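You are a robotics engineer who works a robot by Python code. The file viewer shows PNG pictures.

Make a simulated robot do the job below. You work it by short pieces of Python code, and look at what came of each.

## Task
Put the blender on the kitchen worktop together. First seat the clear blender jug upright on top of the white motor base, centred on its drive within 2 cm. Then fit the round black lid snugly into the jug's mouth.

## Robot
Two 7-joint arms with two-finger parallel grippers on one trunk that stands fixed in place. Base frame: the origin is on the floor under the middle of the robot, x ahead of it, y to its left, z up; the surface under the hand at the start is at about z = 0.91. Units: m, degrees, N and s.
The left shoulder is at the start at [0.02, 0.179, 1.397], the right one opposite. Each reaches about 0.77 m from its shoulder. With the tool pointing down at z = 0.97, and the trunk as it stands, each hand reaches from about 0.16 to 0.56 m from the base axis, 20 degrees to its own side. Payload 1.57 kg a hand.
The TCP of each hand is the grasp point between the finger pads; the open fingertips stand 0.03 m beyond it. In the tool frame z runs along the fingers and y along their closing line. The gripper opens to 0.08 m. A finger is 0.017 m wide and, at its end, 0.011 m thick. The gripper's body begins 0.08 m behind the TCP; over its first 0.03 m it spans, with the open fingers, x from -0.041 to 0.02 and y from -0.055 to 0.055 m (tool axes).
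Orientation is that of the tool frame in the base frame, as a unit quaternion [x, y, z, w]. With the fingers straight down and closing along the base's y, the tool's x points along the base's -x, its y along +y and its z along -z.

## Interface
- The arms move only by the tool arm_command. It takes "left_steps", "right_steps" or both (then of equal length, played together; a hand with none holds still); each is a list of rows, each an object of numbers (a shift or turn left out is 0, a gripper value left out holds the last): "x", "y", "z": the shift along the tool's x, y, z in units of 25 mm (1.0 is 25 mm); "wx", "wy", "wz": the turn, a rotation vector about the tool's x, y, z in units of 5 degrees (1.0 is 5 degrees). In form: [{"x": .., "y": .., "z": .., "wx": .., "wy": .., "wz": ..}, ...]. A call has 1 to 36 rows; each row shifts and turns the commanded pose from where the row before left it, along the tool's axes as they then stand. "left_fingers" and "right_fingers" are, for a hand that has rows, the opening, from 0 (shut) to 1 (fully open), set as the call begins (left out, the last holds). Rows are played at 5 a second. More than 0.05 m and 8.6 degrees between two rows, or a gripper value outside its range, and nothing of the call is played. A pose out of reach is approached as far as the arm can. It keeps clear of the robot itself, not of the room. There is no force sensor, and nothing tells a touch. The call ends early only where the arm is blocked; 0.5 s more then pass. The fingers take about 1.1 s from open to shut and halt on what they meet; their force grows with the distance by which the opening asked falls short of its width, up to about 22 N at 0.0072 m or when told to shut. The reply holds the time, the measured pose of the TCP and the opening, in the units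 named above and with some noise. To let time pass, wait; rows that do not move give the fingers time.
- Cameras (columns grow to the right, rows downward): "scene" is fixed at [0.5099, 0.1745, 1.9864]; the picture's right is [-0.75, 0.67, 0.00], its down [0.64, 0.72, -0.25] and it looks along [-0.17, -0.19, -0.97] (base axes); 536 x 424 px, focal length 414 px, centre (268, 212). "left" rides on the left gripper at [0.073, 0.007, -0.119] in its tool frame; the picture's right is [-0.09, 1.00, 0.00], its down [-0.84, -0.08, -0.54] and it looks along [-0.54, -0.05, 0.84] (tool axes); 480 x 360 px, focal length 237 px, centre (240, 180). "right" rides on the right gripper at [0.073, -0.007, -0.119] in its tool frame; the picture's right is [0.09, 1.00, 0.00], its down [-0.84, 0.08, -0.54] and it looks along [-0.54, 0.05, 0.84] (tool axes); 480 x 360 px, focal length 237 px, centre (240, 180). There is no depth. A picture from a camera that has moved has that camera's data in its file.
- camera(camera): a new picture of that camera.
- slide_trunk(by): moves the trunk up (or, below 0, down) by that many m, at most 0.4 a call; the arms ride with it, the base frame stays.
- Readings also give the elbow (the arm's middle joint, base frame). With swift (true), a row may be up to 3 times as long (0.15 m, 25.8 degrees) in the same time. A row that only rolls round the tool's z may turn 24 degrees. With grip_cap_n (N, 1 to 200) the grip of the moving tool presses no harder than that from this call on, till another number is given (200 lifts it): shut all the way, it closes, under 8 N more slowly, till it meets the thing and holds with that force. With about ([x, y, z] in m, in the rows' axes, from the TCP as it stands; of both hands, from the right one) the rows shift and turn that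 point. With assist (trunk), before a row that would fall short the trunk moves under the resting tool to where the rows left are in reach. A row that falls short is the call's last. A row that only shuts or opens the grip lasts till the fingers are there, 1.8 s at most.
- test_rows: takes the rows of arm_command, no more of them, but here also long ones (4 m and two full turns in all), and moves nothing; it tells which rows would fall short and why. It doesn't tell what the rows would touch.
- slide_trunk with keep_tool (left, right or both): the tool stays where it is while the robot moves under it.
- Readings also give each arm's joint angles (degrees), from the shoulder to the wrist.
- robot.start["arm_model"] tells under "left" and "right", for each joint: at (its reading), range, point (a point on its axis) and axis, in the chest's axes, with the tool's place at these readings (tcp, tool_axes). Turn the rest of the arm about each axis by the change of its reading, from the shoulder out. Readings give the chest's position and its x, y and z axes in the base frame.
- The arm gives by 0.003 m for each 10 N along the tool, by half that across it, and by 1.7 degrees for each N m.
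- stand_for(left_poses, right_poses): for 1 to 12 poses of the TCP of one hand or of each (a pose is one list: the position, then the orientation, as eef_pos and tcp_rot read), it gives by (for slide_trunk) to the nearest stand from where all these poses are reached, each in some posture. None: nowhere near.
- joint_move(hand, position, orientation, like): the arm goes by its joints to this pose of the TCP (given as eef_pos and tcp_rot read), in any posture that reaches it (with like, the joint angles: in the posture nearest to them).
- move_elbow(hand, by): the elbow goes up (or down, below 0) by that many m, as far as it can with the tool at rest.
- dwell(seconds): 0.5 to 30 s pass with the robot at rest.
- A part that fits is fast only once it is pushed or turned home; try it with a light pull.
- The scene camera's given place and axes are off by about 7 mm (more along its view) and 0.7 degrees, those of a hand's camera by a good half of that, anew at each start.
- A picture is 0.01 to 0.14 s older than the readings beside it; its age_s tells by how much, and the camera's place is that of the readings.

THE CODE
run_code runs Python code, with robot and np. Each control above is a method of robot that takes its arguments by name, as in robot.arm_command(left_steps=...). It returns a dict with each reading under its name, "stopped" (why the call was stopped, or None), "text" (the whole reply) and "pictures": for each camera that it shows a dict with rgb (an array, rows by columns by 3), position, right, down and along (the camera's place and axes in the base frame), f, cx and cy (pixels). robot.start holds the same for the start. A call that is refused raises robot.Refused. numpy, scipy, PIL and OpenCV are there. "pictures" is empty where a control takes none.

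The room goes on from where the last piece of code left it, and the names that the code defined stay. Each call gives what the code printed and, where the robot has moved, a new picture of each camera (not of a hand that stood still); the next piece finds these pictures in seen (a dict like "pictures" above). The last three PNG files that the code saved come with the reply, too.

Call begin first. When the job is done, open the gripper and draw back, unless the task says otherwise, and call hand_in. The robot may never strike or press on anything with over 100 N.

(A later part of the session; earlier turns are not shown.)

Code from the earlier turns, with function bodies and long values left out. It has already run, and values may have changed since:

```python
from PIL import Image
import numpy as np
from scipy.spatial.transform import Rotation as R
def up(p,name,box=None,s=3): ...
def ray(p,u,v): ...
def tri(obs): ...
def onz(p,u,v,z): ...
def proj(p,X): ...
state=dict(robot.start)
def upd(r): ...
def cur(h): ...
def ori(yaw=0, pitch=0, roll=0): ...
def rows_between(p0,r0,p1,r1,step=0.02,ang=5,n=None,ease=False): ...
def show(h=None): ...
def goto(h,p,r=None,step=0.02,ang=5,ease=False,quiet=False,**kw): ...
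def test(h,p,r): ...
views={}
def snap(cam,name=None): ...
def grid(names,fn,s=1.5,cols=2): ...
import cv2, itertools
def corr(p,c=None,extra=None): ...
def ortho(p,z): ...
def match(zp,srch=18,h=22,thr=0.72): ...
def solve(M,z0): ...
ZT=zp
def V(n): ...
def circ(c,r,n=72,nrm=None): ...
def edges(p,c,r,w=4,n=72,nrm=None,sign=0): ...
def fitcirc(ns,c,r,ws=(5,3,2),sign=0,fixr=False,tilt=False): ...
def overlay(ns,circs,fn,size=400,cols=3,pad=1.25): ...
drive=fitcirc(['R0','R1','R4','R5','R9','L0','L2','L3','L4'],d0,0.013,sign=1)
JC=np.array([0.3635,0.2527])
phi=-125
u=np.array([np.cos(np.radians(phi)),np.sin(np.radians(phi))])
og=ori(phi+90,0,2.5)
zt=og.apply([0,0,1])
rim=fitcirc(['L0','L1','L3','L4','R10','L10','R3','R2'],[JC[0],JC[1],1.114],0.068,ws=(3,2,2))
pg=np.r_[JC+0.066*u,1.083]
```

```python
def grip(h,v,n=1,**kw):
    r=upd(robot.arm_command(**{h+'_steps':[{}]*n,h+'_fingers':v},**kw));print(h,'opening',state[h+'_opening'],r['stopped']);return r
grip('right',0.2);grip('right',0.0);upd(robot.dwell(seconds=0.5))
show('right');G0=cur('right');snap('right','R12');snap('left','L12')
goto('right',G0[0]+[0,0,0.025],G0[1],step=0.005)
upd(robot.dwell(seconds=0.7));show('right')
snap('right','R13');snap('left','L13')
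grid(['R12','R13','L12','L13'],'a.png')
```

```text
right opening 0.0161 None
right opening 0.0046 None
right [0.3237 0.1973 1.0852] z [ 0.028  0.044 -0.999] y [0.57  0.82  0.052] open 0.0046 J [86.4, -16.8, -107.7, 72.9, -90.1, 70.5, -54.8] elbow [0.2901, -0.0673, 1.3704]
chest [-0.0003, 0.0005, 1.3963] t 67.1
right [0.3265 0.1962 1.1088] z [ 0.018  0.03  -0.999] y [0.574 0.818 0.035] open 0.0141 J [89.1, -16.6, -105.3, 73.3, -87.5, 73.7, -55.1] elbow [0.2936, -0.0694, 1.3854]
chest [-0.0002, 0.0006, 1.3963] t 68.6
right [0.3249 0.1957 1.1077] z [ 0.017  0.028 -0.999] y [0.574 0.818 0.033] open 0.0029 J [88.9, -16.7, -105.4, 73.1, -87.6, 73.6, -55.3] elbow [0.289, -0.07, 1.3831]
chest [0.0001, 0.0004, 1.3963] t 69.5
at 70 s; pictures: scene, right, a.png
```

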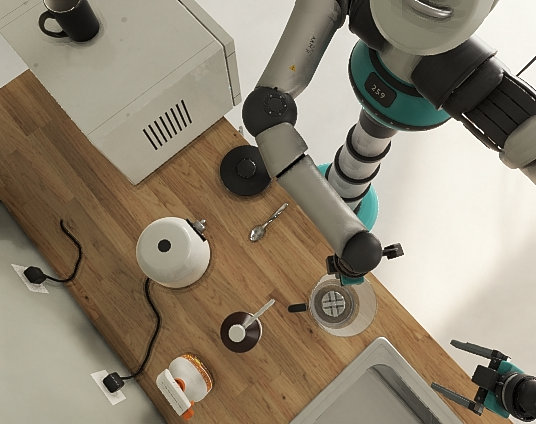

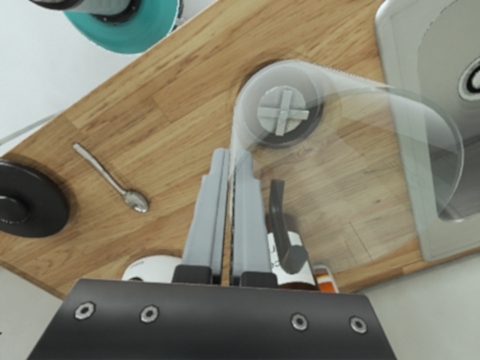

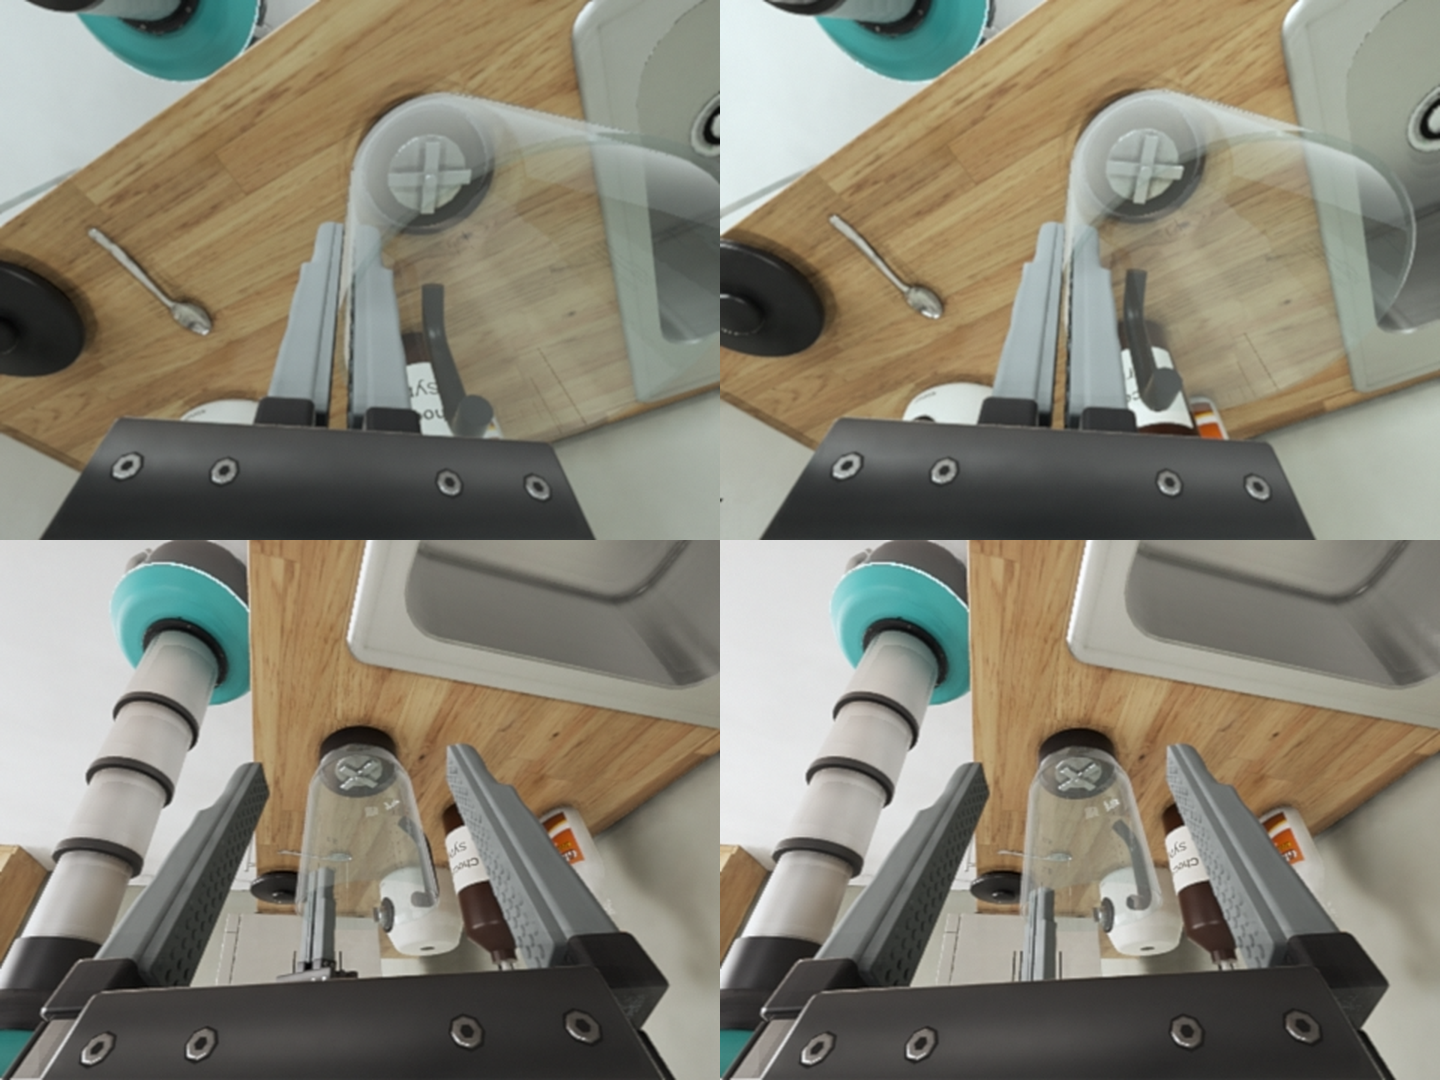

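```python
snap('scene','S13');snap('left','L14');snap('right','R14');print(state['right_opening'])
print('blade12',tri([(V('R12'),430/1.5,176/1.5),(V('L12'),357/1.5,(775-540)/1.5)]))
print('blade13',tri([(V('R13'),(1144-720)/1.5,170/1.5),(V('L13'),(1077-720)/1.5,(776-540)/1.5)]))
r13=fitcirc(['R13','L13','S13'],[0.36,0.25,1.1155],0.0675,ws=(6,4,2),fixr=True,tilt=True)
overlay(['R13','S13'],[r13],'a.png',size=600,cols=2,pad=1.2)
ims=[Image.fromarray(views[n]['rgb'].astype(np.uint8)).crop((170,110,320,300)).resize((450,570),Image.LANCZOS) for n in ['L11','L12','L13']]
G=Image.new('RGB',(1350,570))
for i,im in enumerate(ims): G.paste(im,(450*i,0))
G.save('b.png')
```

```text
0.0029
blade12 (array([0.3596, 0.2519, 0.9449]), [0.0012, 0.0012])
blade13 (array([0.3613, 0.2482, 0.9434]), [0.0018, 0.0018])
fit [0.3638 0.2491 1.1157 0.0675] tilt [-0.1 -1.6] med px 0.62 n 133
at 70 s; pictures: a.png, b.png
```

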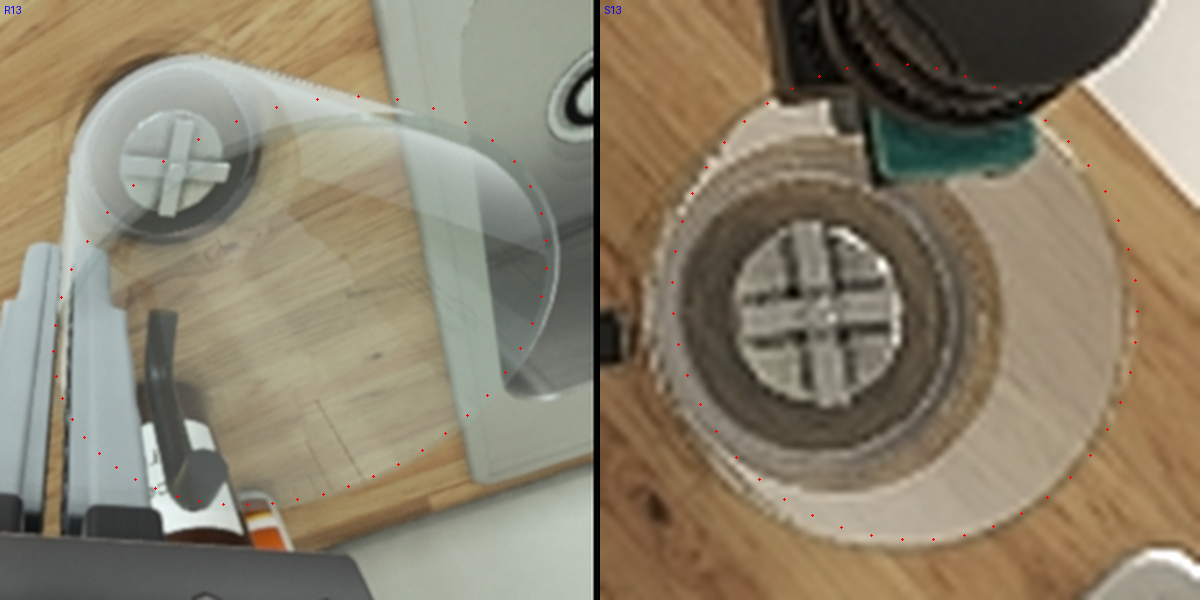

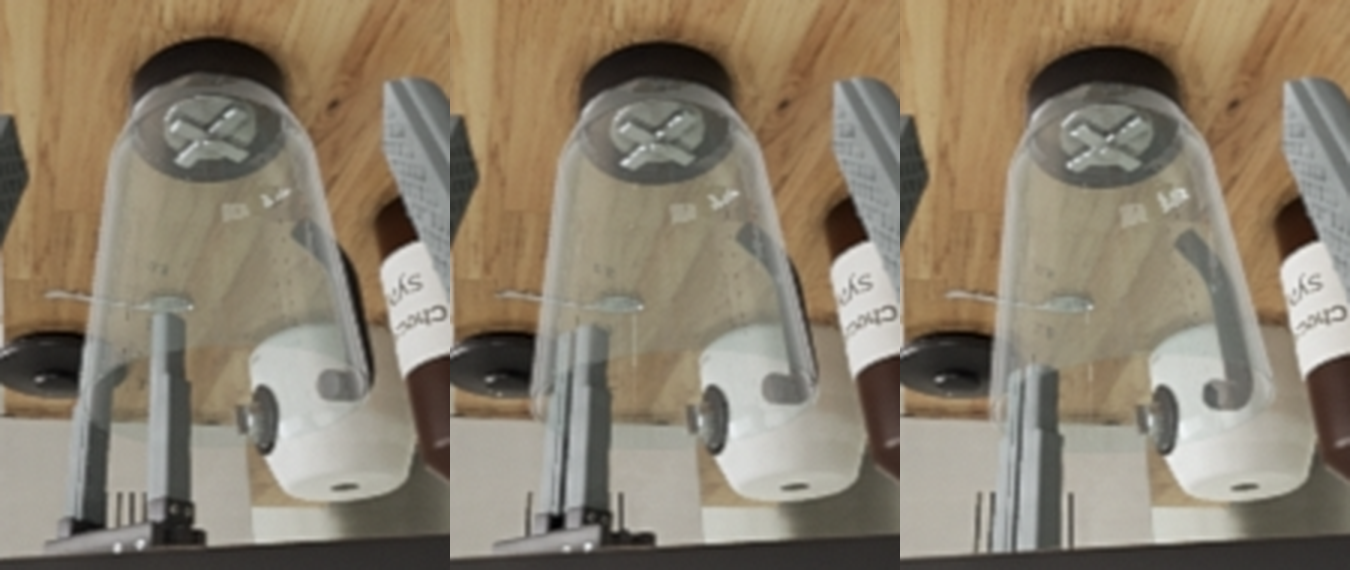

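```python
for i in range(3):
    upd(robot.dwell(seconds=0.5));print(state['right_opening'],state['right_eef_pos'])
snap('right','R15')
grip('right',0.5);show('right');snap('right','R16');snap('left','L16')
p,o=cur('right');goto('right',p+[0,0,0.08],og)
upd(robot.dwell(seconds=0.5));snap('right','R17');snap('left','L17');snap('scene','S17')
grid(['R14','R15','R16','R17'],'a.png')
hs={'R2':[(528,431),(480,440),(455,545),(500,571)],'R3':[(319*2.5/1.5,239*2.5/1.5),(282*2.5/1.5,240*2.5/1.5),(266*2.5/1.5,283*2.5/1.5),(298*2.5/1.5,293*2.5/1.5)]}
# handle points on the handle's plane (at its first place)
def onplane(p,u,v,c,n):
    o,d=ray(p,u,v);return o+d*((np.array(c)-o)@n)/(d@n)
print(tri([(V('R2'),528/2.5,431/2.5),(V('L1'),551/2.5,433/2.5),(V('L0'),605/2.5,316/2.5)]))
hp=tri([(V('R2'),528/2.5,431/2.5),(V('L1'),551/2.5,433/2.5),(V('L0'),605/2.5,316/2.5)])[0]
ah=np.arctan2(hp[1]-JC[1],hp[0]-JC[0]);print(np.degrees(ah));nh=np.array([-np.sin(ah),np.cos(ah),0])
for (uu,vv) in [(528,431),(490,437),(470,455),(462,500),(455,545),(470,565),(500,571),(449,500),(475,500)]:
    X=onplane(V('R2'),uu/2.5,vv/2.5,np.r_[JC,1],nh);print(round(np.linalg.norm(X[:2]-JC),4),X[2].round(4))
```

```text
0.0029 [0.3249, 0.1957, 1.1077]
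0.0029 [0.3249, 0.1957, 1.1077]
0.0029 [0.3249, 0.1958, 1.1077]
right opening 0.0399 None
right [0.325  0.1969 1.1086] z [ 0.023  0.035 -0.999] y [0.574 0.818 0.042] open 0.0399 J [89.1, -16.3, -105.3, 73.9, -88.0, 73.2, -54.8] elbow [0.2879, -0.0739, 1.3854]
chest [0.0, 0.0003, 1.3963] t 71.8
right [0.3255 0.1977 1.1902] z [ 0.023  0.035 -0.999] y [0.574 0.818 0.042] open 0.0399 J [97.5, -15.0, -97.5, 75.9, -82.0, 80.6, -54.9] elbow [0.2924, -0.0761, 1.4301]
chest [0.0, 0.0002, 1.3963] t 73.3
(array([0.4266, 0.221 , 0.9868]), [0.0003, 0.001, 0.0008])
-26.673909398557218
0.0707 0.9871
0.0959 0.9965
0.107 1.0129
0.1068 1.0467
0.1061 1.0775
0.0953 1.0891
0.0771 1.0908
0.1148 1.0478
0.0988 1.0456
at 74 s; pictures: scene, right, a.png
```

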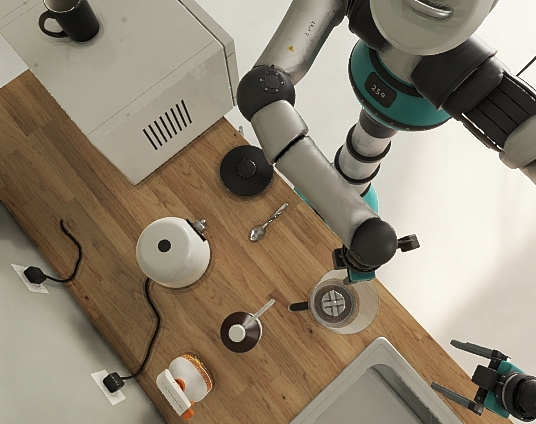

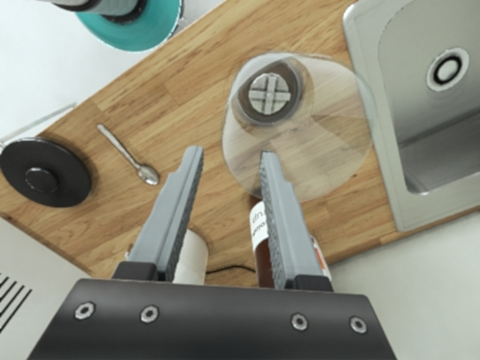

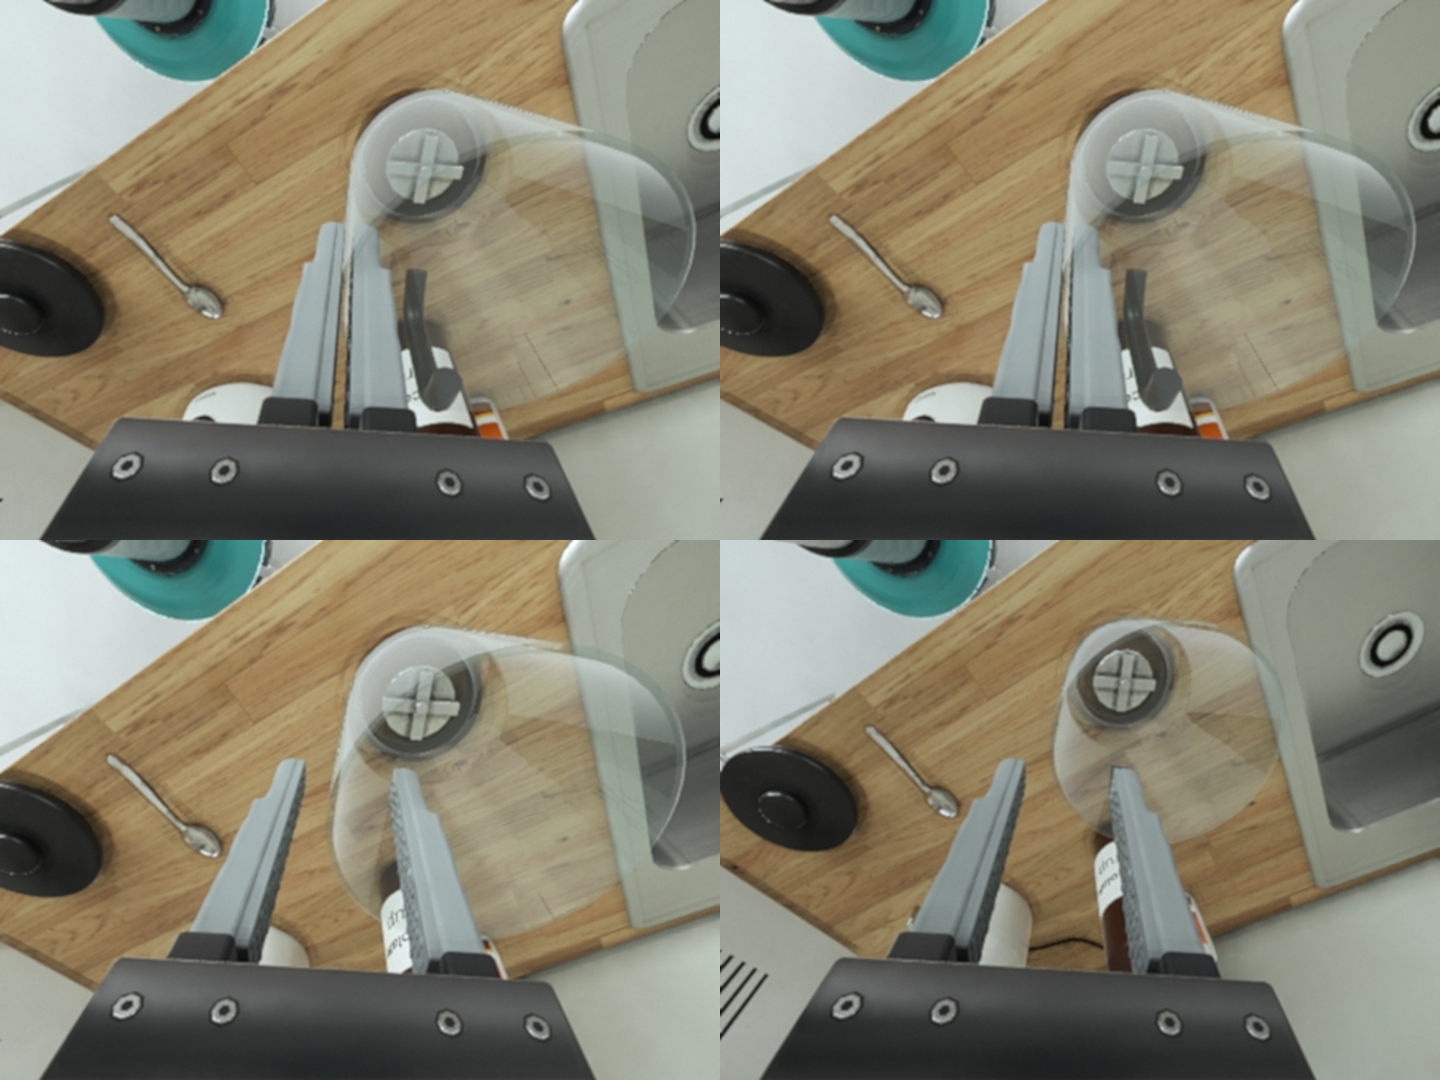

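```python
r17=fitcirc(['R16','R17','S17'],[0.361,0.248,1.1165],0.0675,ws=(5,3,2),fixr=True)
print(onz(V('R17'),(1124-720)/1.5,(683-540)/1.5,0.9396),onz(V('R16'),420/1.5,(706-540)/1.5,0.9396))
JC2=r17[:2]
phi=-125;u=np.array([np.cos(np.radians(phi)),np.sin(np.radians(phi))])
og=ori(phi+90,0,3.0);pg=np.r_[JC2+0.0675*u,1.09]
goto('right',pg+[0,0,0.07],og,quiet=True);goto('right',pg,og,step=0.01)
grip('right',0.15);show('right');snap('right','T0')
grip('right',0.0);upd(robot.dwell(seconds=0.5));show('right');snap('right','T1')
def wstep(h,d,n=1,**kw):
    # world shift of the commanded pose
    o=cur(h)[1];v=o.inv().apply(np.array(d,float))/0.025/n
    r=upd(robot.arm_command(**{h+'_steps':[dict(x=float(v[0]),y=float(v[1]),z=float(v[2]))]*n},**kw))
    if r['stopped']: print('STOPPED',r['stopped'])
    return r
for i in range(5):
    wstep('right',[0,0,0.002]);o1=state['right_opening'];upd(robot.dwell(seconds=0.5))
    p,o=cur('right');print(i,o1,state['right_opening'],p,o.apply([0,0,1]).round(4));snap('right','T%d'%(i+2))
    if state['right_opening']>0.008: break
snap('left','L18')
grid([n for n in ['T0','T1','T2','T4','T6','L18'] if n in views],'a.png')
```

```text
fit [0.362  0.248  1.1169 0.0675] tilt [ 0. -0.] med px 0.71 n 177
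[0.3616 0.2478 0.9396] [0.363  0.2482 0.9396]
right [0.3248 0.1911 1.0907] z [ 0.03   0.041 -0.999] y [0.572 0.819 0.051] open 0.0399 J [88.5, -15.7, -108.0, 75.3, -88.7, 70.3, -53.8] elbow [0.2925, -0.0768, 1.3786]
chest [0.0003, -0.0003, 1.3953] t 76.3
right opening 0.0116 None
right [0.3248 0.191  1.0907] z [ 0.03   0.041 -0.999] y [0.574 0.818 0.051] open 0.0116 J [88.5, -15.6, -108.0, 75.3, -88.7, 70.3, -53.8] elbow [0.2925, -0.0768, 1.3786]
chest [0.0003, -0.0003, 1.3953] t 77.1
right opening 0.003 None
right [0.3243 0.1921 1.0893] z [ 0.033  0.044 -0.998] y [0.57  0.82  0.055] open 0.0028 J [88.5, -15.6, -108.0, 75.4, -88.8, 70.1, -53.7] elbow [0.2925, -0.0768, 1.3786]
chest [0.0003, -0.0001, 1.3953] t 78.2
0 0.0028 0.0028 [0.3248 0.1923 1.0899] [ 0.0278  0.0416 -0.9987]
1 0.0028 0.0028 [0.3247 0.1915 1.092 ] [ 0.0178  0.03   -0.9994]
2 0.0028 0.0028 [0.3254 0.1918 1.0938] [ 0.0166  0.0325 -0.9993]
3 0.0028 0.0028 [0.324  0.1911 1.0953] [ 0.0166  0.0325 -0.9993]
4 0.0028 0.0028 [0.3236 0.191  1.0982] [ 0.0184  0.0319 -0.9993]
at 84 s; pictures: scene, right, a.png
```

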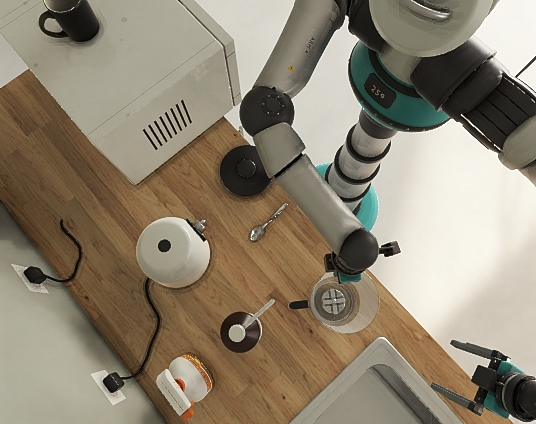

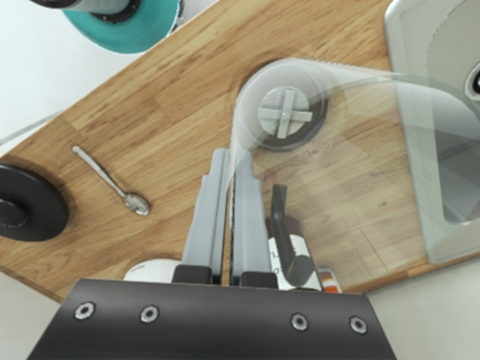

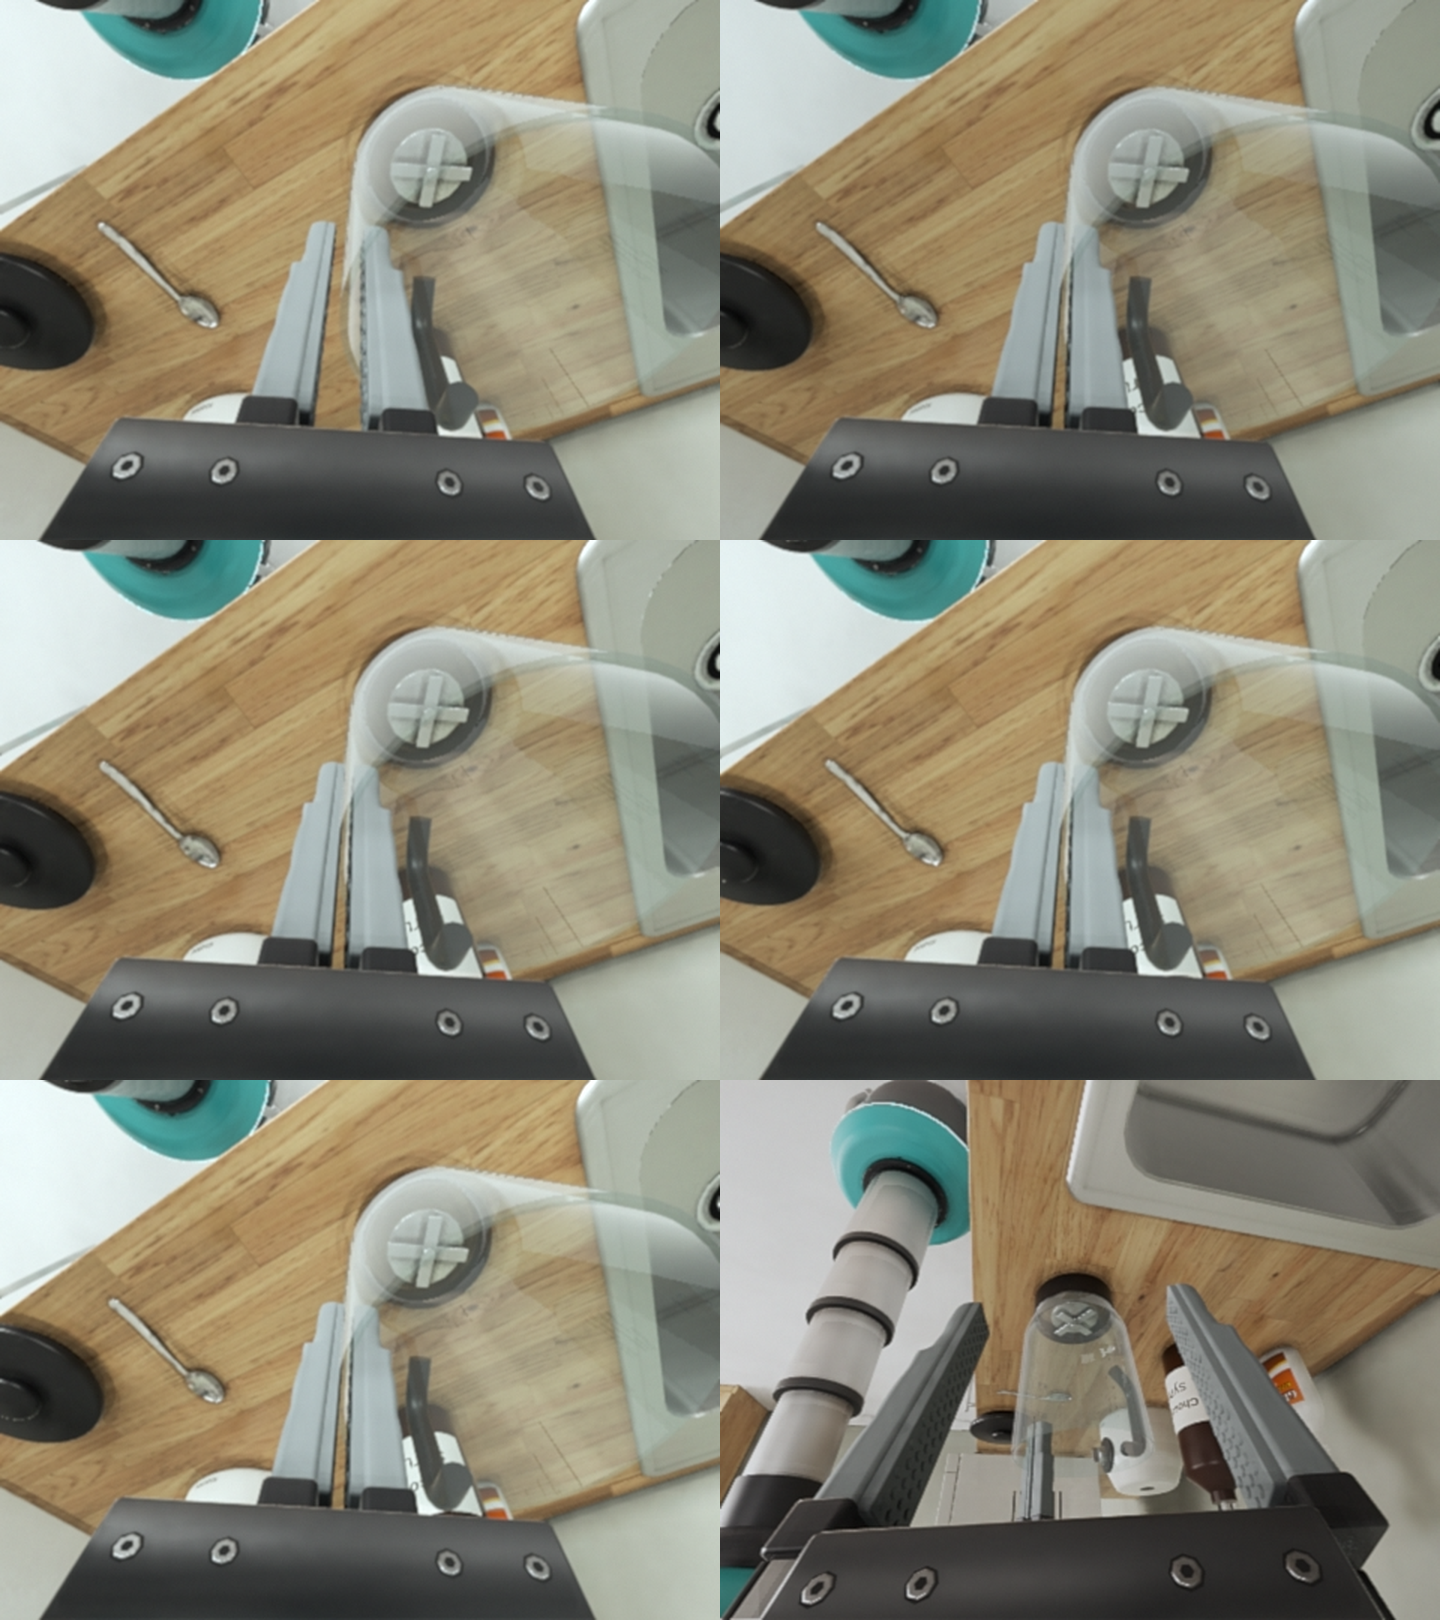

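```python
def gray(p): return cv2.cvtColor(p['rgb'].astype(np.uint8),cv2.COLOR_RGB2GRAY).astype(np.float32)
def track(ref,p,c,h=16,s=12):
    a,b=gray(ref),gray(p);u0,v0=c
    r=cv2.matchTemplate(b[v0-h-s:v0+h+s+1,u0-h-s:u0+h+s+1],a[v0-h:v0+h+1,u0-h:u0+h+1],cv2.TM_CCOEFF_NORMED)
    ii,jj=np.unravel_index(r.argmax(),r.shape);ii=np.clip(ii,1,2*s-1);jj=np.clip(jj,1,2*s-1)
    di=0.5*(r[ii-1,jj]-r[ii+1,jj])/(r[ii-1,jj]-2*r[ii,jj]+r[ii+1,jj]);dj=0.5*(r[ii,jj-1]-r[ii,jj+1])/(r[ii,jj-1]-2*r[ii,jj]+r[ii,jj+1])
    return np.array([jj+dj-s,ii+di-s,r.max()]).round(2)
def hold(name=None):
    p=snap('right',name);t,o=cur('right')
    print('t',state['clock'],'open',state['right_opening'],t,o.apply([0,0,1]).round(3),'blade',track(views['T1'],p,(286,116)),'handle',track(views['T1'],p,(300,268),h=14))
for n in ['T2','T3','T4','T5','T6']: print(n,track(views['T1'],views[n],(286,116)),track(views['T1'],views[n],(300,268),h=14))
hold()
wstep('right',[0,0,0.004],2);hold()
for i in range(4):
    upd(robot.dwell(seconds=2));hold()
snap('left','L19');up(views['L19'],'a.png',box=(160,100,330,310),s=4)
```

```text
T2 [-0.01 -0.    1.  ] [ 0.25 -0.04  0.98]
T3 [-0.22 -0.1   0.99] [ 0.22 -0.09  0.96]
T4 [-0.21 -0.1   0.99] [ 0.21 -0.07  0.97]
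T5 [-0.21 -0.1   0.99] [ 0.15 -0.05  0.97]
T6 [-0.21 -0.09  0.99] [ 0.12 -0.04  0.96]
t 83.5 open 0.0028 [0.3236 0.191  1.0982] [ 0.018  0.032 -0.999] blade [-0.2  -0.09  0.99] handle [ 0.12 -0.04  0.96]
t 84.2 open 0.0028 [0.3239 0.1907 1.1018] [ 0.018  0.032 -0.999] blade [-0.2  -0.08  0.99] handle [ 0.05 -0.05  0.96]
t 86.2 open 0.0028 [0.3241 0.1904 1.1017] [ 0.018  0.032 -0.999] blade [-0.2  -0.09  0.99] handle [ 0.01 -0.06  0.95]
t 88.2 open 0.0028 [0.3241 0.1904 1.1017] [ 0.018  0.032 -0.999] blade [-0.2  -0.08  0.99] handle [ 0.01 -0.06  0.95]
t 90.2 open 0.0028 [0.3241 0.1904 1.1017] [ 0.018  0.032 -0.999] blade [-0.2  -0.09  0.99] handle [-0.   -0.05  0.95]
t 92.2 open 0.0028 [0.3241 0.1904 1.1017] [ 0.018  0.032 -0.999] blade [-0.2  -0.09  0.99] handle [ 0.01 -0.05  0.95]
at 92 s; pictures: scene, right, a.png
```

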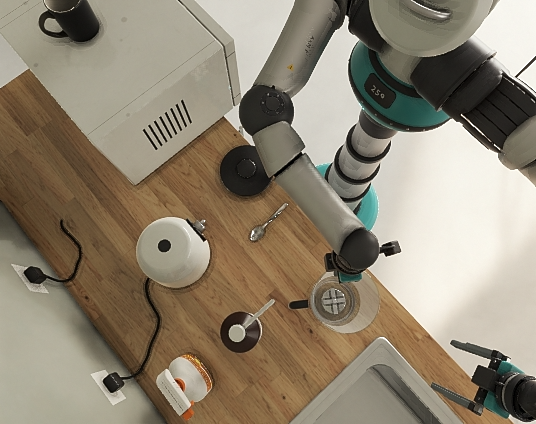

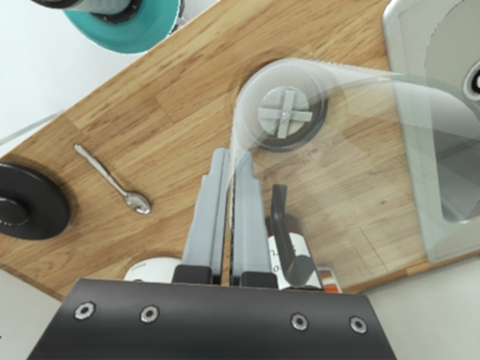

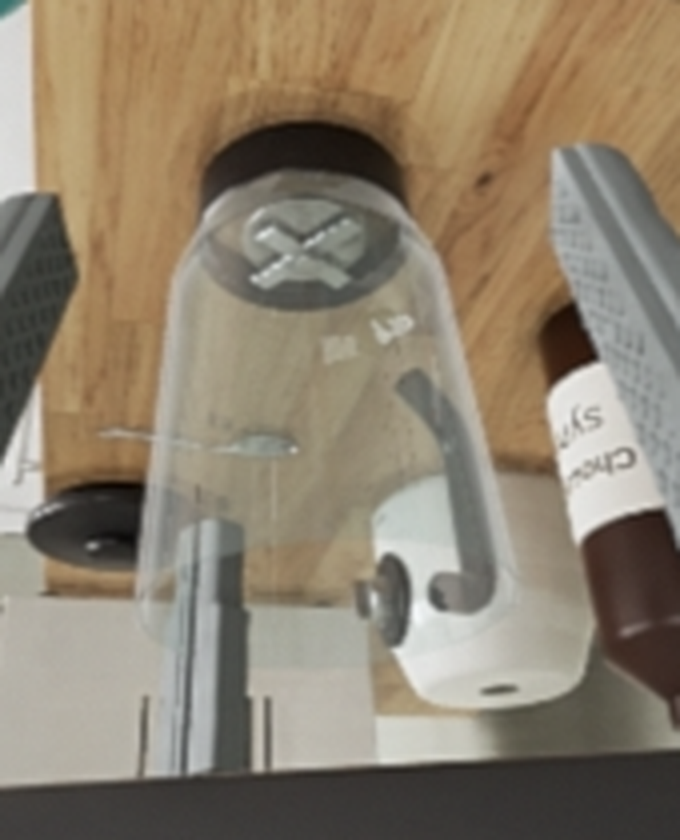

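```python
print('T0 vs T1',track(views['T1'],views['T0'],(286,116)))
p1,o1=views['T1']['tcp']
bl=onz(V('T1'),286.3,116,0.9396);print('blade at T1',bl)
J_t=o1.inv().apply(np.r_[JC2,ZT]-p1);JR_t=o1.inv()   # jug frame in the tool frame (yaw 0 = as picked)
def jugpose():
    p,o=cur('right');return p+o.apply(J_t),o*JR_t
def jugto(c,yaw,**kw):
    o=R.from_euler('z',yaw,degrees=True)*JR_t.inv();p=np.array(c)-o.apply(J_t)
    p0,r0=cur('right');t=robot.test_rows(right_steps=rows_between(p0,r0,p,o,0.04,8))['text']
    if 'every row' not in t: print(t);return False
    goto('right',p,o,quiet=True,**kw);hold();c_,r_=jugpose();print('jug',c_.round(4),'up',r_.apply([0,0,1]).round(4),state['right_joint angles'],state['right_elbow']);return True
print(jugpose()[0],jugpose()[1].apply([0,0,1]))
jugto([0.345,0.13,ZT+0.018],-40,step=0.008,ang=2.5,ease=True)
```

```text
T0 vs T1 [ 2.13 -0.54  0.97]
blade at T1 [0.3648 0.2481 0.9396]
[0.35941419 0.24395388 0.92260357] [0.01444035 0.01220264 0.99982127]
t 97.5 open 0.0028 [0.2799 0.1122 1.1094] [ 0.069  0.025 -0.997] blade [-0.2   0.15  0.95] handle [12.96  8.29  0.6 ]
jug [0.3475 0.133  0.9328] up [-0.016  -0.0121  0.9998] [94.8, -1.8, -109.1, 105.6, -94.8, 69.9, 2.8] [0.3088, -0.1433, 1.4078]
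at 97 s; pictures: scene, right
```

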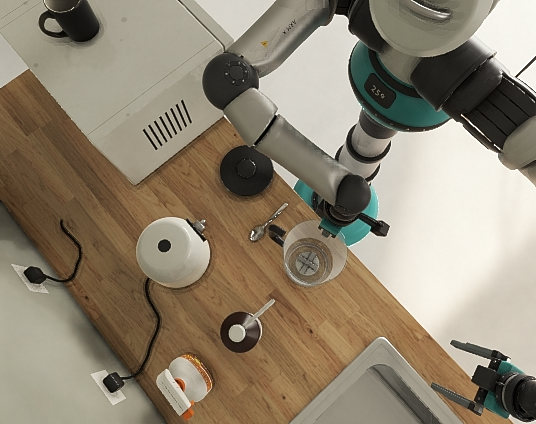

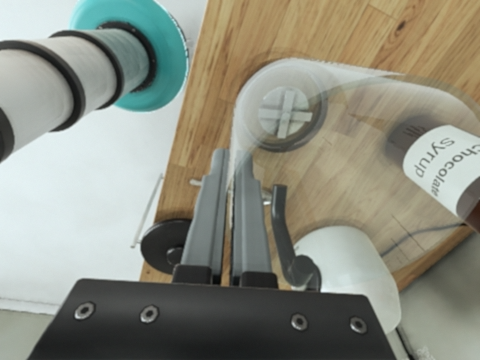

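```python
jugto([0.37,0.06,ZT+0.05],-55,step=0.01,ang=2.5,ease=True)
jugto([0.41,-0.08,1.0608+0.025],-55,step=0.01,ang=2.5,ease=True)
for p,o in [([0.38,0.20,1.16],ori(-55,30)),([0.38,0.12,1.12],ori(-50,35)),([0.40,0.10,1.10],ori(-50,45))]:
    test('left',p,o)
```

```text
t 99.9 open 0.0028 [0.303  0.0596 1.1382] [ 0.048 -0.003 -0.999] blade [-0.85  0.48  0.82] handle [-0.09 -0.32  0.87]
jug [0.3691 0.0607 0.9598] up [0.0069 0.0014 1.    ] [97.9, 8.7, -107.8, 110.7, -91.2, 72.5, 11.2] [0.3099, -0.1966, 1.4285]
t 106.1 open 0.0028 [ 0.3406 -0.0805  1.2651] [ 0.054 -0.006 -0.999] blade [-0.97  0.33  0.73] handle [-0.25 -0.18  0.86]
jug [ 0.4078 -0.0806  1.0871] up [0.0013 0.0039 1.    ] [113.0, 38.1, -100.4, 119.0, -75.4, 84.8, -11.0] [0.2468, -0.3351, 1.4871]
every row is in reach
every row is in reach
every row is in reach
at 106 s; pictures: scene, right
```

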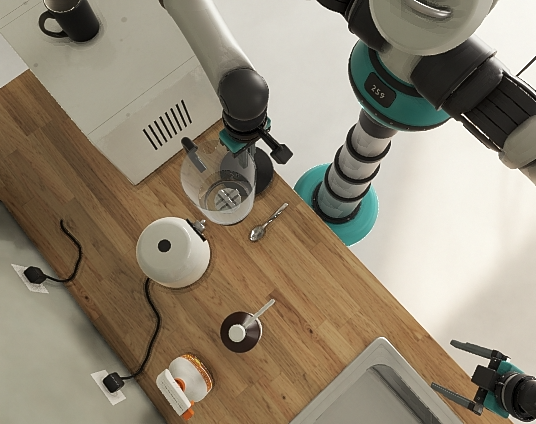

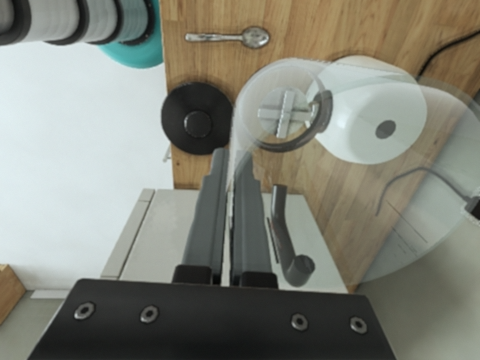

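```python
DC=drive[:3].copy()
jugto(DC+[0,0,0.022],-55,step=0.01,ang=2.5,ease=True)
goto('left',[0.33,0.25,1.17],ori(-55,25))
goto('left',[0.37,0.09,1.13],ori(-45,32))
upd(robot.dwell(seconds=0.5))
snap('left','L20');snap('scene','S20');hold('R20')
c_,r_=jugpose();print(c_,r_.apply([0,0,1]))
def jc(h,r):
    c_,r_=jugpose();return np.r_[c_+r_.apply([0,0,h]),r,0,0]
overlay(['L20','S20','R20'],[jc(0,0.048),jc(0.028,0.048),jc(0.205,0.0685),drive],'a.png',size=700,cols=2,pad=1.2)
```

```text
t 111.7 open 0.0028 [ 0.509  -0.1112  1.2597] [ 0.058 -0.001 -0.998] blade [-0.95  0.39  0.83] handle [-0.49 -1.19  0.57]
jug [ 0.5769 -0.1098  1.082 ] up [-0.003 -0.     1.   ] [105.7, 25.6, -101.9, 71.8, -77.4, 87.5, -45.7] [0.2852, -0.2824, 1.4656]
left [0.3312 0.2503 1.1717] z [ 0.246 -0.349 -0.904] y [ 0.816  0.578 -0.001] open 0.0803 J [-36.0, 92.0, 27.9, 127.9, 93.9, -58.3, -18.1] elbow [0.0549, 0.4691, 1.3961]
chest [0.0011, 0.0, 1.3952] t 114.7
left [0.3692 0.0887 1.13  ] z [ 0.375 -0.375 -0.848] y [0.71  0.704 0.002] open 0.0803 J [-65.5, 133.7, 39.5, 131.0, 47.3, -32.6, 60.1] elbow [0.2232, 0.3762, 1.4666]
chest [0.0008, -0.0001, 1.3961] t 117.0
t 117.5 open 0.0028 [ 0.509  -0.1113  1.2599] [ 0.055 -0.001 -0.998] blade [-0.96  0.38  0.83] handle [-0.4  -1.22  0.58]
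[ 0.57640557 -0.10996308  1.08200862] [-1.41226625e-04 -5.50818473e-05  9.99999989e-01]
at 118 s; pictures: scene, right, left, a.png
```

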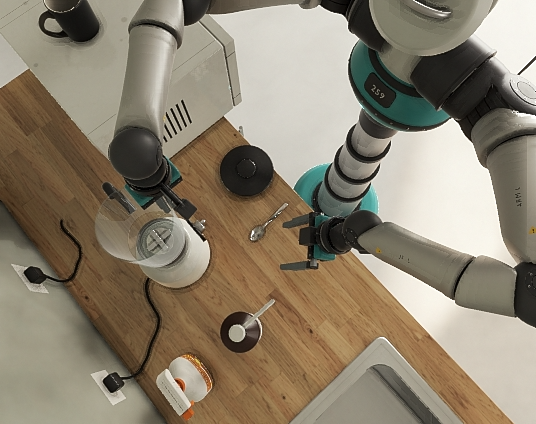

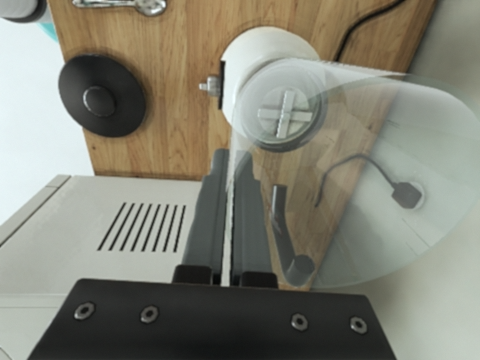

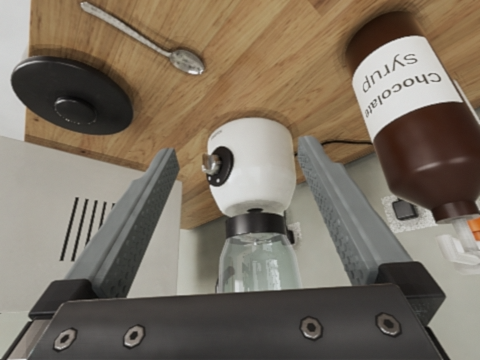

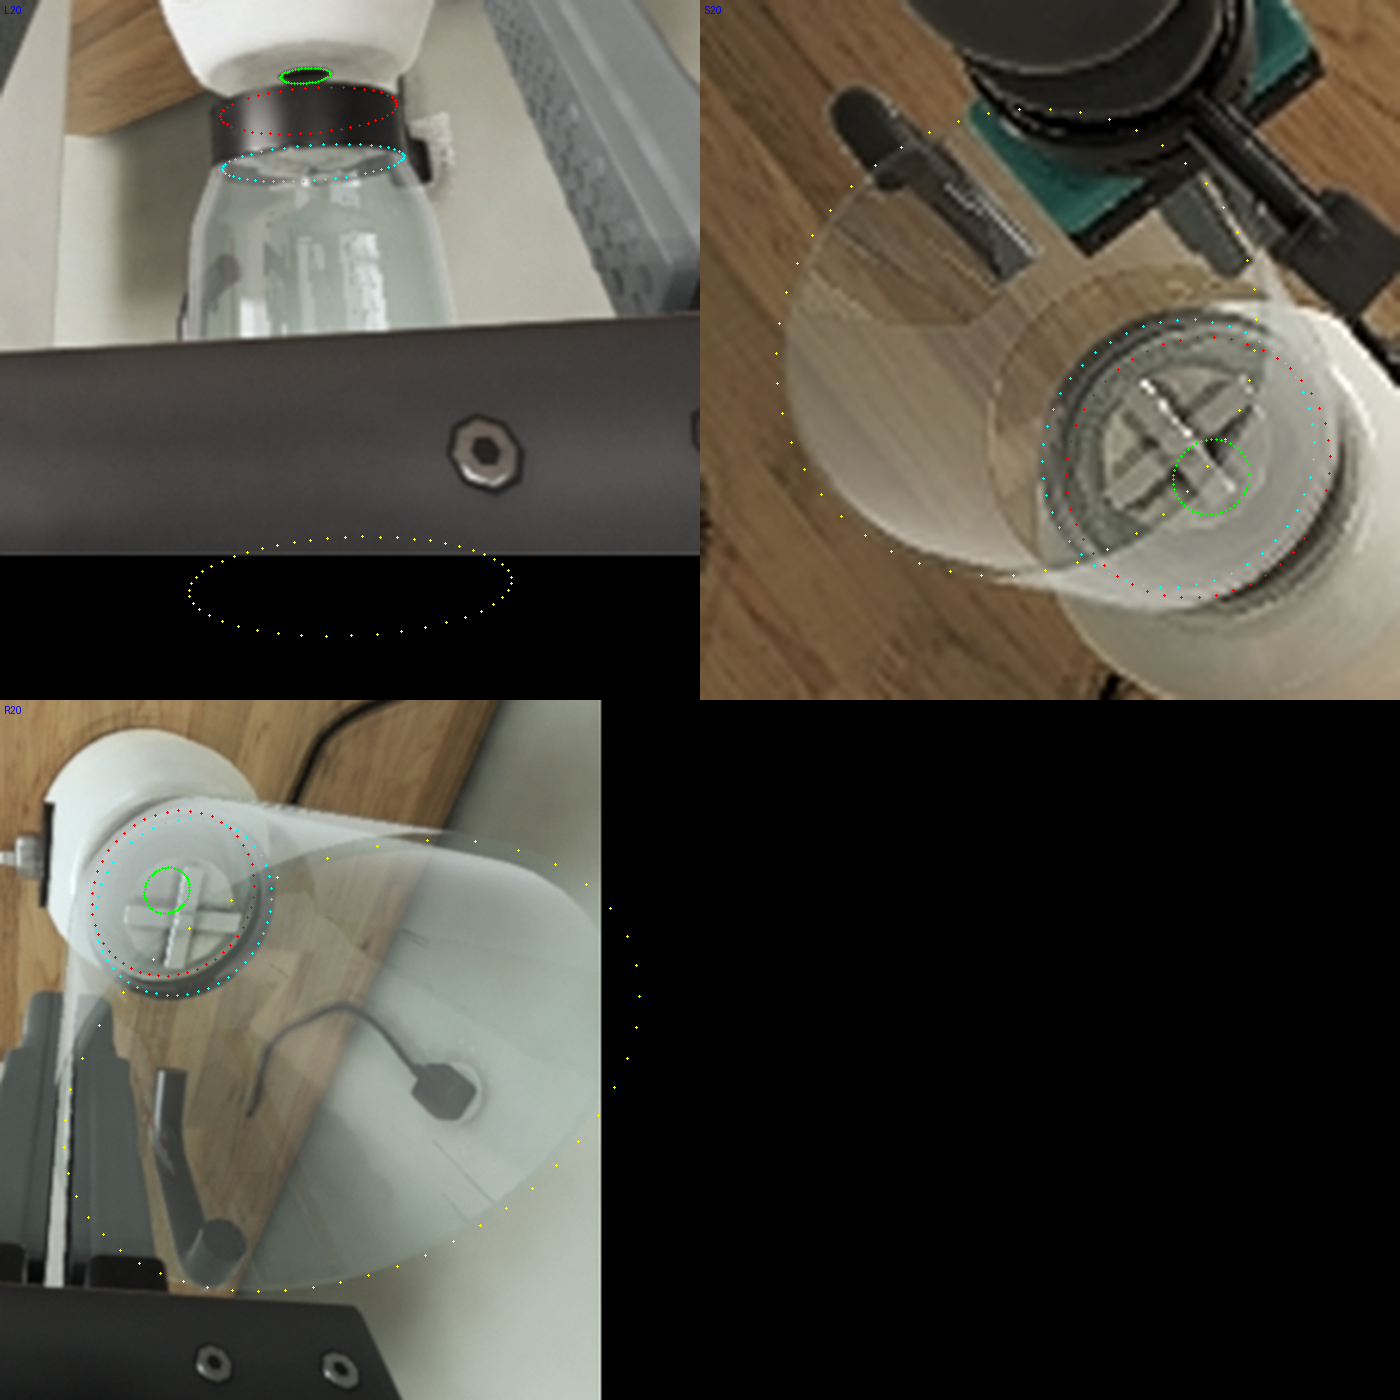

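```python
wstep('right',[0,0,-0.016],6);upd(robot.dwell(seconds=0.5));hold();print(jugpose()[0],jugpose()[1].apply([0,0,1]))
c_=jugpose()[0];e=DC-c_;wstep('right',[e[0],e[1],0],2)
snap('left','L21')
for i in range(8):
    c_,r_=jugpose();print(i,c_.round(4),r_.apply([0,0,1]).round(4),cur('right')[0],state['right_opening'])
    if c_[2]<DC[2]+0.0008 and i>=3: break
    wstep('right',[0,0,-0.0015])
upd(robot.dwell(seconds=0.5));hold('R22');snap('left','L22')
c_,r_=jugpose();print(c_.round(4),r_.apply([0,0,1]).round(4))
def crops(ns,box,fn,s=6):
    ims=[Image.fromarray(views[n]['rgb'].astype(np.uint8)).crop(box).resize(((box[2]-box[0])*s,(box[3]-box[1])*s),Image.LANCZOS) for n in ns]
    G=Image.new('RGB',(ims[0].width*len(ims),ims[0].height))
    for i,im in enumerate(ims): G.paste(im,(im.width*i,0))
    G.save(fn)
crops(['L21','L22'],(200,170,310,260),'a.png')
```

```text
t 119.6 open 0.0028 [ 0.5101 -0.1116  1.2442] [ 0.055 -0.001 -0.998] blade [-0.9   0.39  0.89] handle [-0.12 -1.02  0.68]
[ 0.57750557 -0.11026308  1.06630862] [-1.41226625e-04 -5.50818473e-05  9.99999989e-01]
0 [ 0.5776 -0.1103  1.0664] [-1.e-04 -1.e-04  1.e+00] [ 0.5102 -0.1116  1.2443] 0.0028
1 [ 0.5762 -0.1091  1.065 ] [-0.0016 -0.0015  1.    ] [ 0.5085 -0.1107  1.2428] 0.0028
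2 [ 0.5767 -0.1098  1.0627] [-3.e-03 -1.e-04  1.e+00] [ 0.5088 -0.1111  1.2404] 0.0028
3 [ 0.5768 -0.1097  1.0628] [-5.8e-03 -1.0e-04  1.0e+00] [ 0.5084 -0.111   1.2403] 0.0028
4 [ 0.5771 -0.1083  1.0633] [-0.0072  0.0013  1.    ] [ 0.5084 -0.1094  1.2407] 0.0028
5 [ 0.5768 -0.1087  1.0632] [-0.0072  0.0013  1.    ] [ 0.5081 -0.1098  1.2406] 0.0028
6 [ 0.5768 -0.1085  1.0632] [-0.0072  0.0013  1.    ] [ 0.5081 -0.1096  1.2406] 0.0028
7 [ 0.5767 -0.1084  1.0632] [-0.0072  0.0013  1.    ] [ 0.508  -0.1095  1.2406] 0.0028
t 124.4 open 0.0028 [ 0.5079 -0.1094  1.2406] [ 0.064 -0.004 -0.998] blade [-0.88  0.41  0.89] handle [-0.21 -1.04  0.67]
[ 0.5768 -0.1086  1.0633] [-0.0086  0.0027  1.    ]
at 124 s; pictures: scene, right, a.png
```

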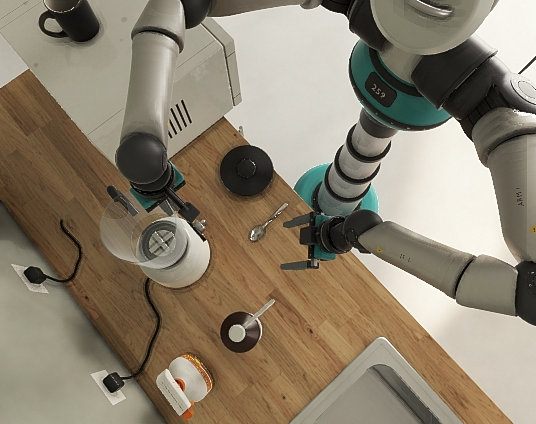

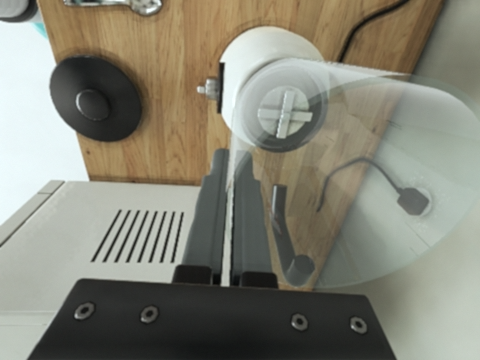

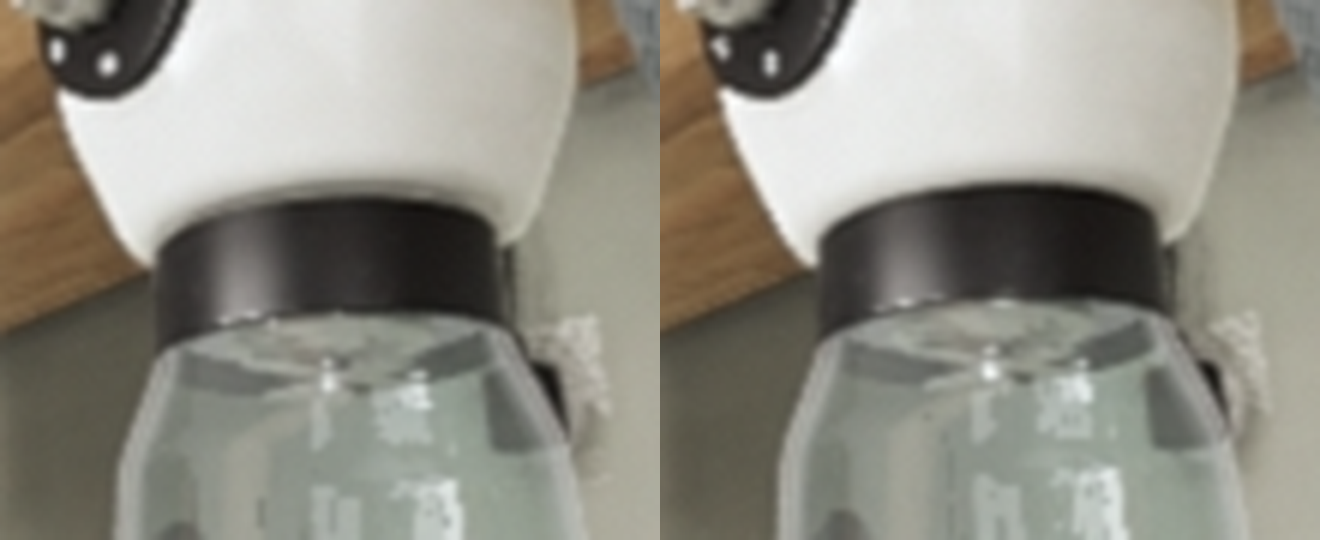

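```python
grip('right',0.12);show('right');snap('left','L23')
grip('right',0.45);show('right');snap('right','R23')
p,o=cur('right');goto('right',p+[-0.003,0,0.09],o,step=0.01)
upd(robot.dwell(seconds=0.5));snap('right','R24');snap('left','L24');snap('scene','S24')
crops(['L22','L24'],(200,170,310,260),'a.png')
rimB=fitcirc(['R23','R24','S24'],[0.577,-0.109,1.2665],0.0675,ws=(5,3,2),fixr=True)
overlay(['R23','R24','S24'],[rimB],'b.png',size=480,cols=3,pad=1.2)
```

```text
right opening 0.01 None
right [ 0.511  -0.11    1.2305] z [ 0.058  0.002 -0.998] y [0.998 0.006 0.058] open 0.01 J [102.6, 26.0, -102.8, 72.7, -79.3, 84.2, -45.1] elbow [0.2887, -0.2821, 1.4511]
chest [0.0005, 0.0001, 1.3961] t 125.3
right opening 0.0357 None
right [ 0.51   -0.1118  1.2311] z [ 0.058  0.002 -0.998] y [0.998 0.006 0.058] open 0.0357 J [102.7, 26.1, -102.8, 72.7, -79.3, 84.2, -45.1] elbow [0.2896, -0.2809, 1.4531]
chest [0.0001, -0.0, 1.3961] t 126.1
right [ 0.5063 -0.1107  1.3216] z [ 0.057  0.003 -0.998] y [0.998 0.006 0.057] open 0.0357 J [110.6, 24.1, -98.6, 67.5, -74.8, 94.6, -47.6] elbow [0.28, -0.272, 1.4895]
chest [0.0, -0.0, 1.3961] t 128.5
fit [ 0.5751 -0.11    1.2686  0.0675] tilt [-0. -0.] med px 0.42 n 134
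at 129 s; pictures: scene, right, a.png, b.png
```

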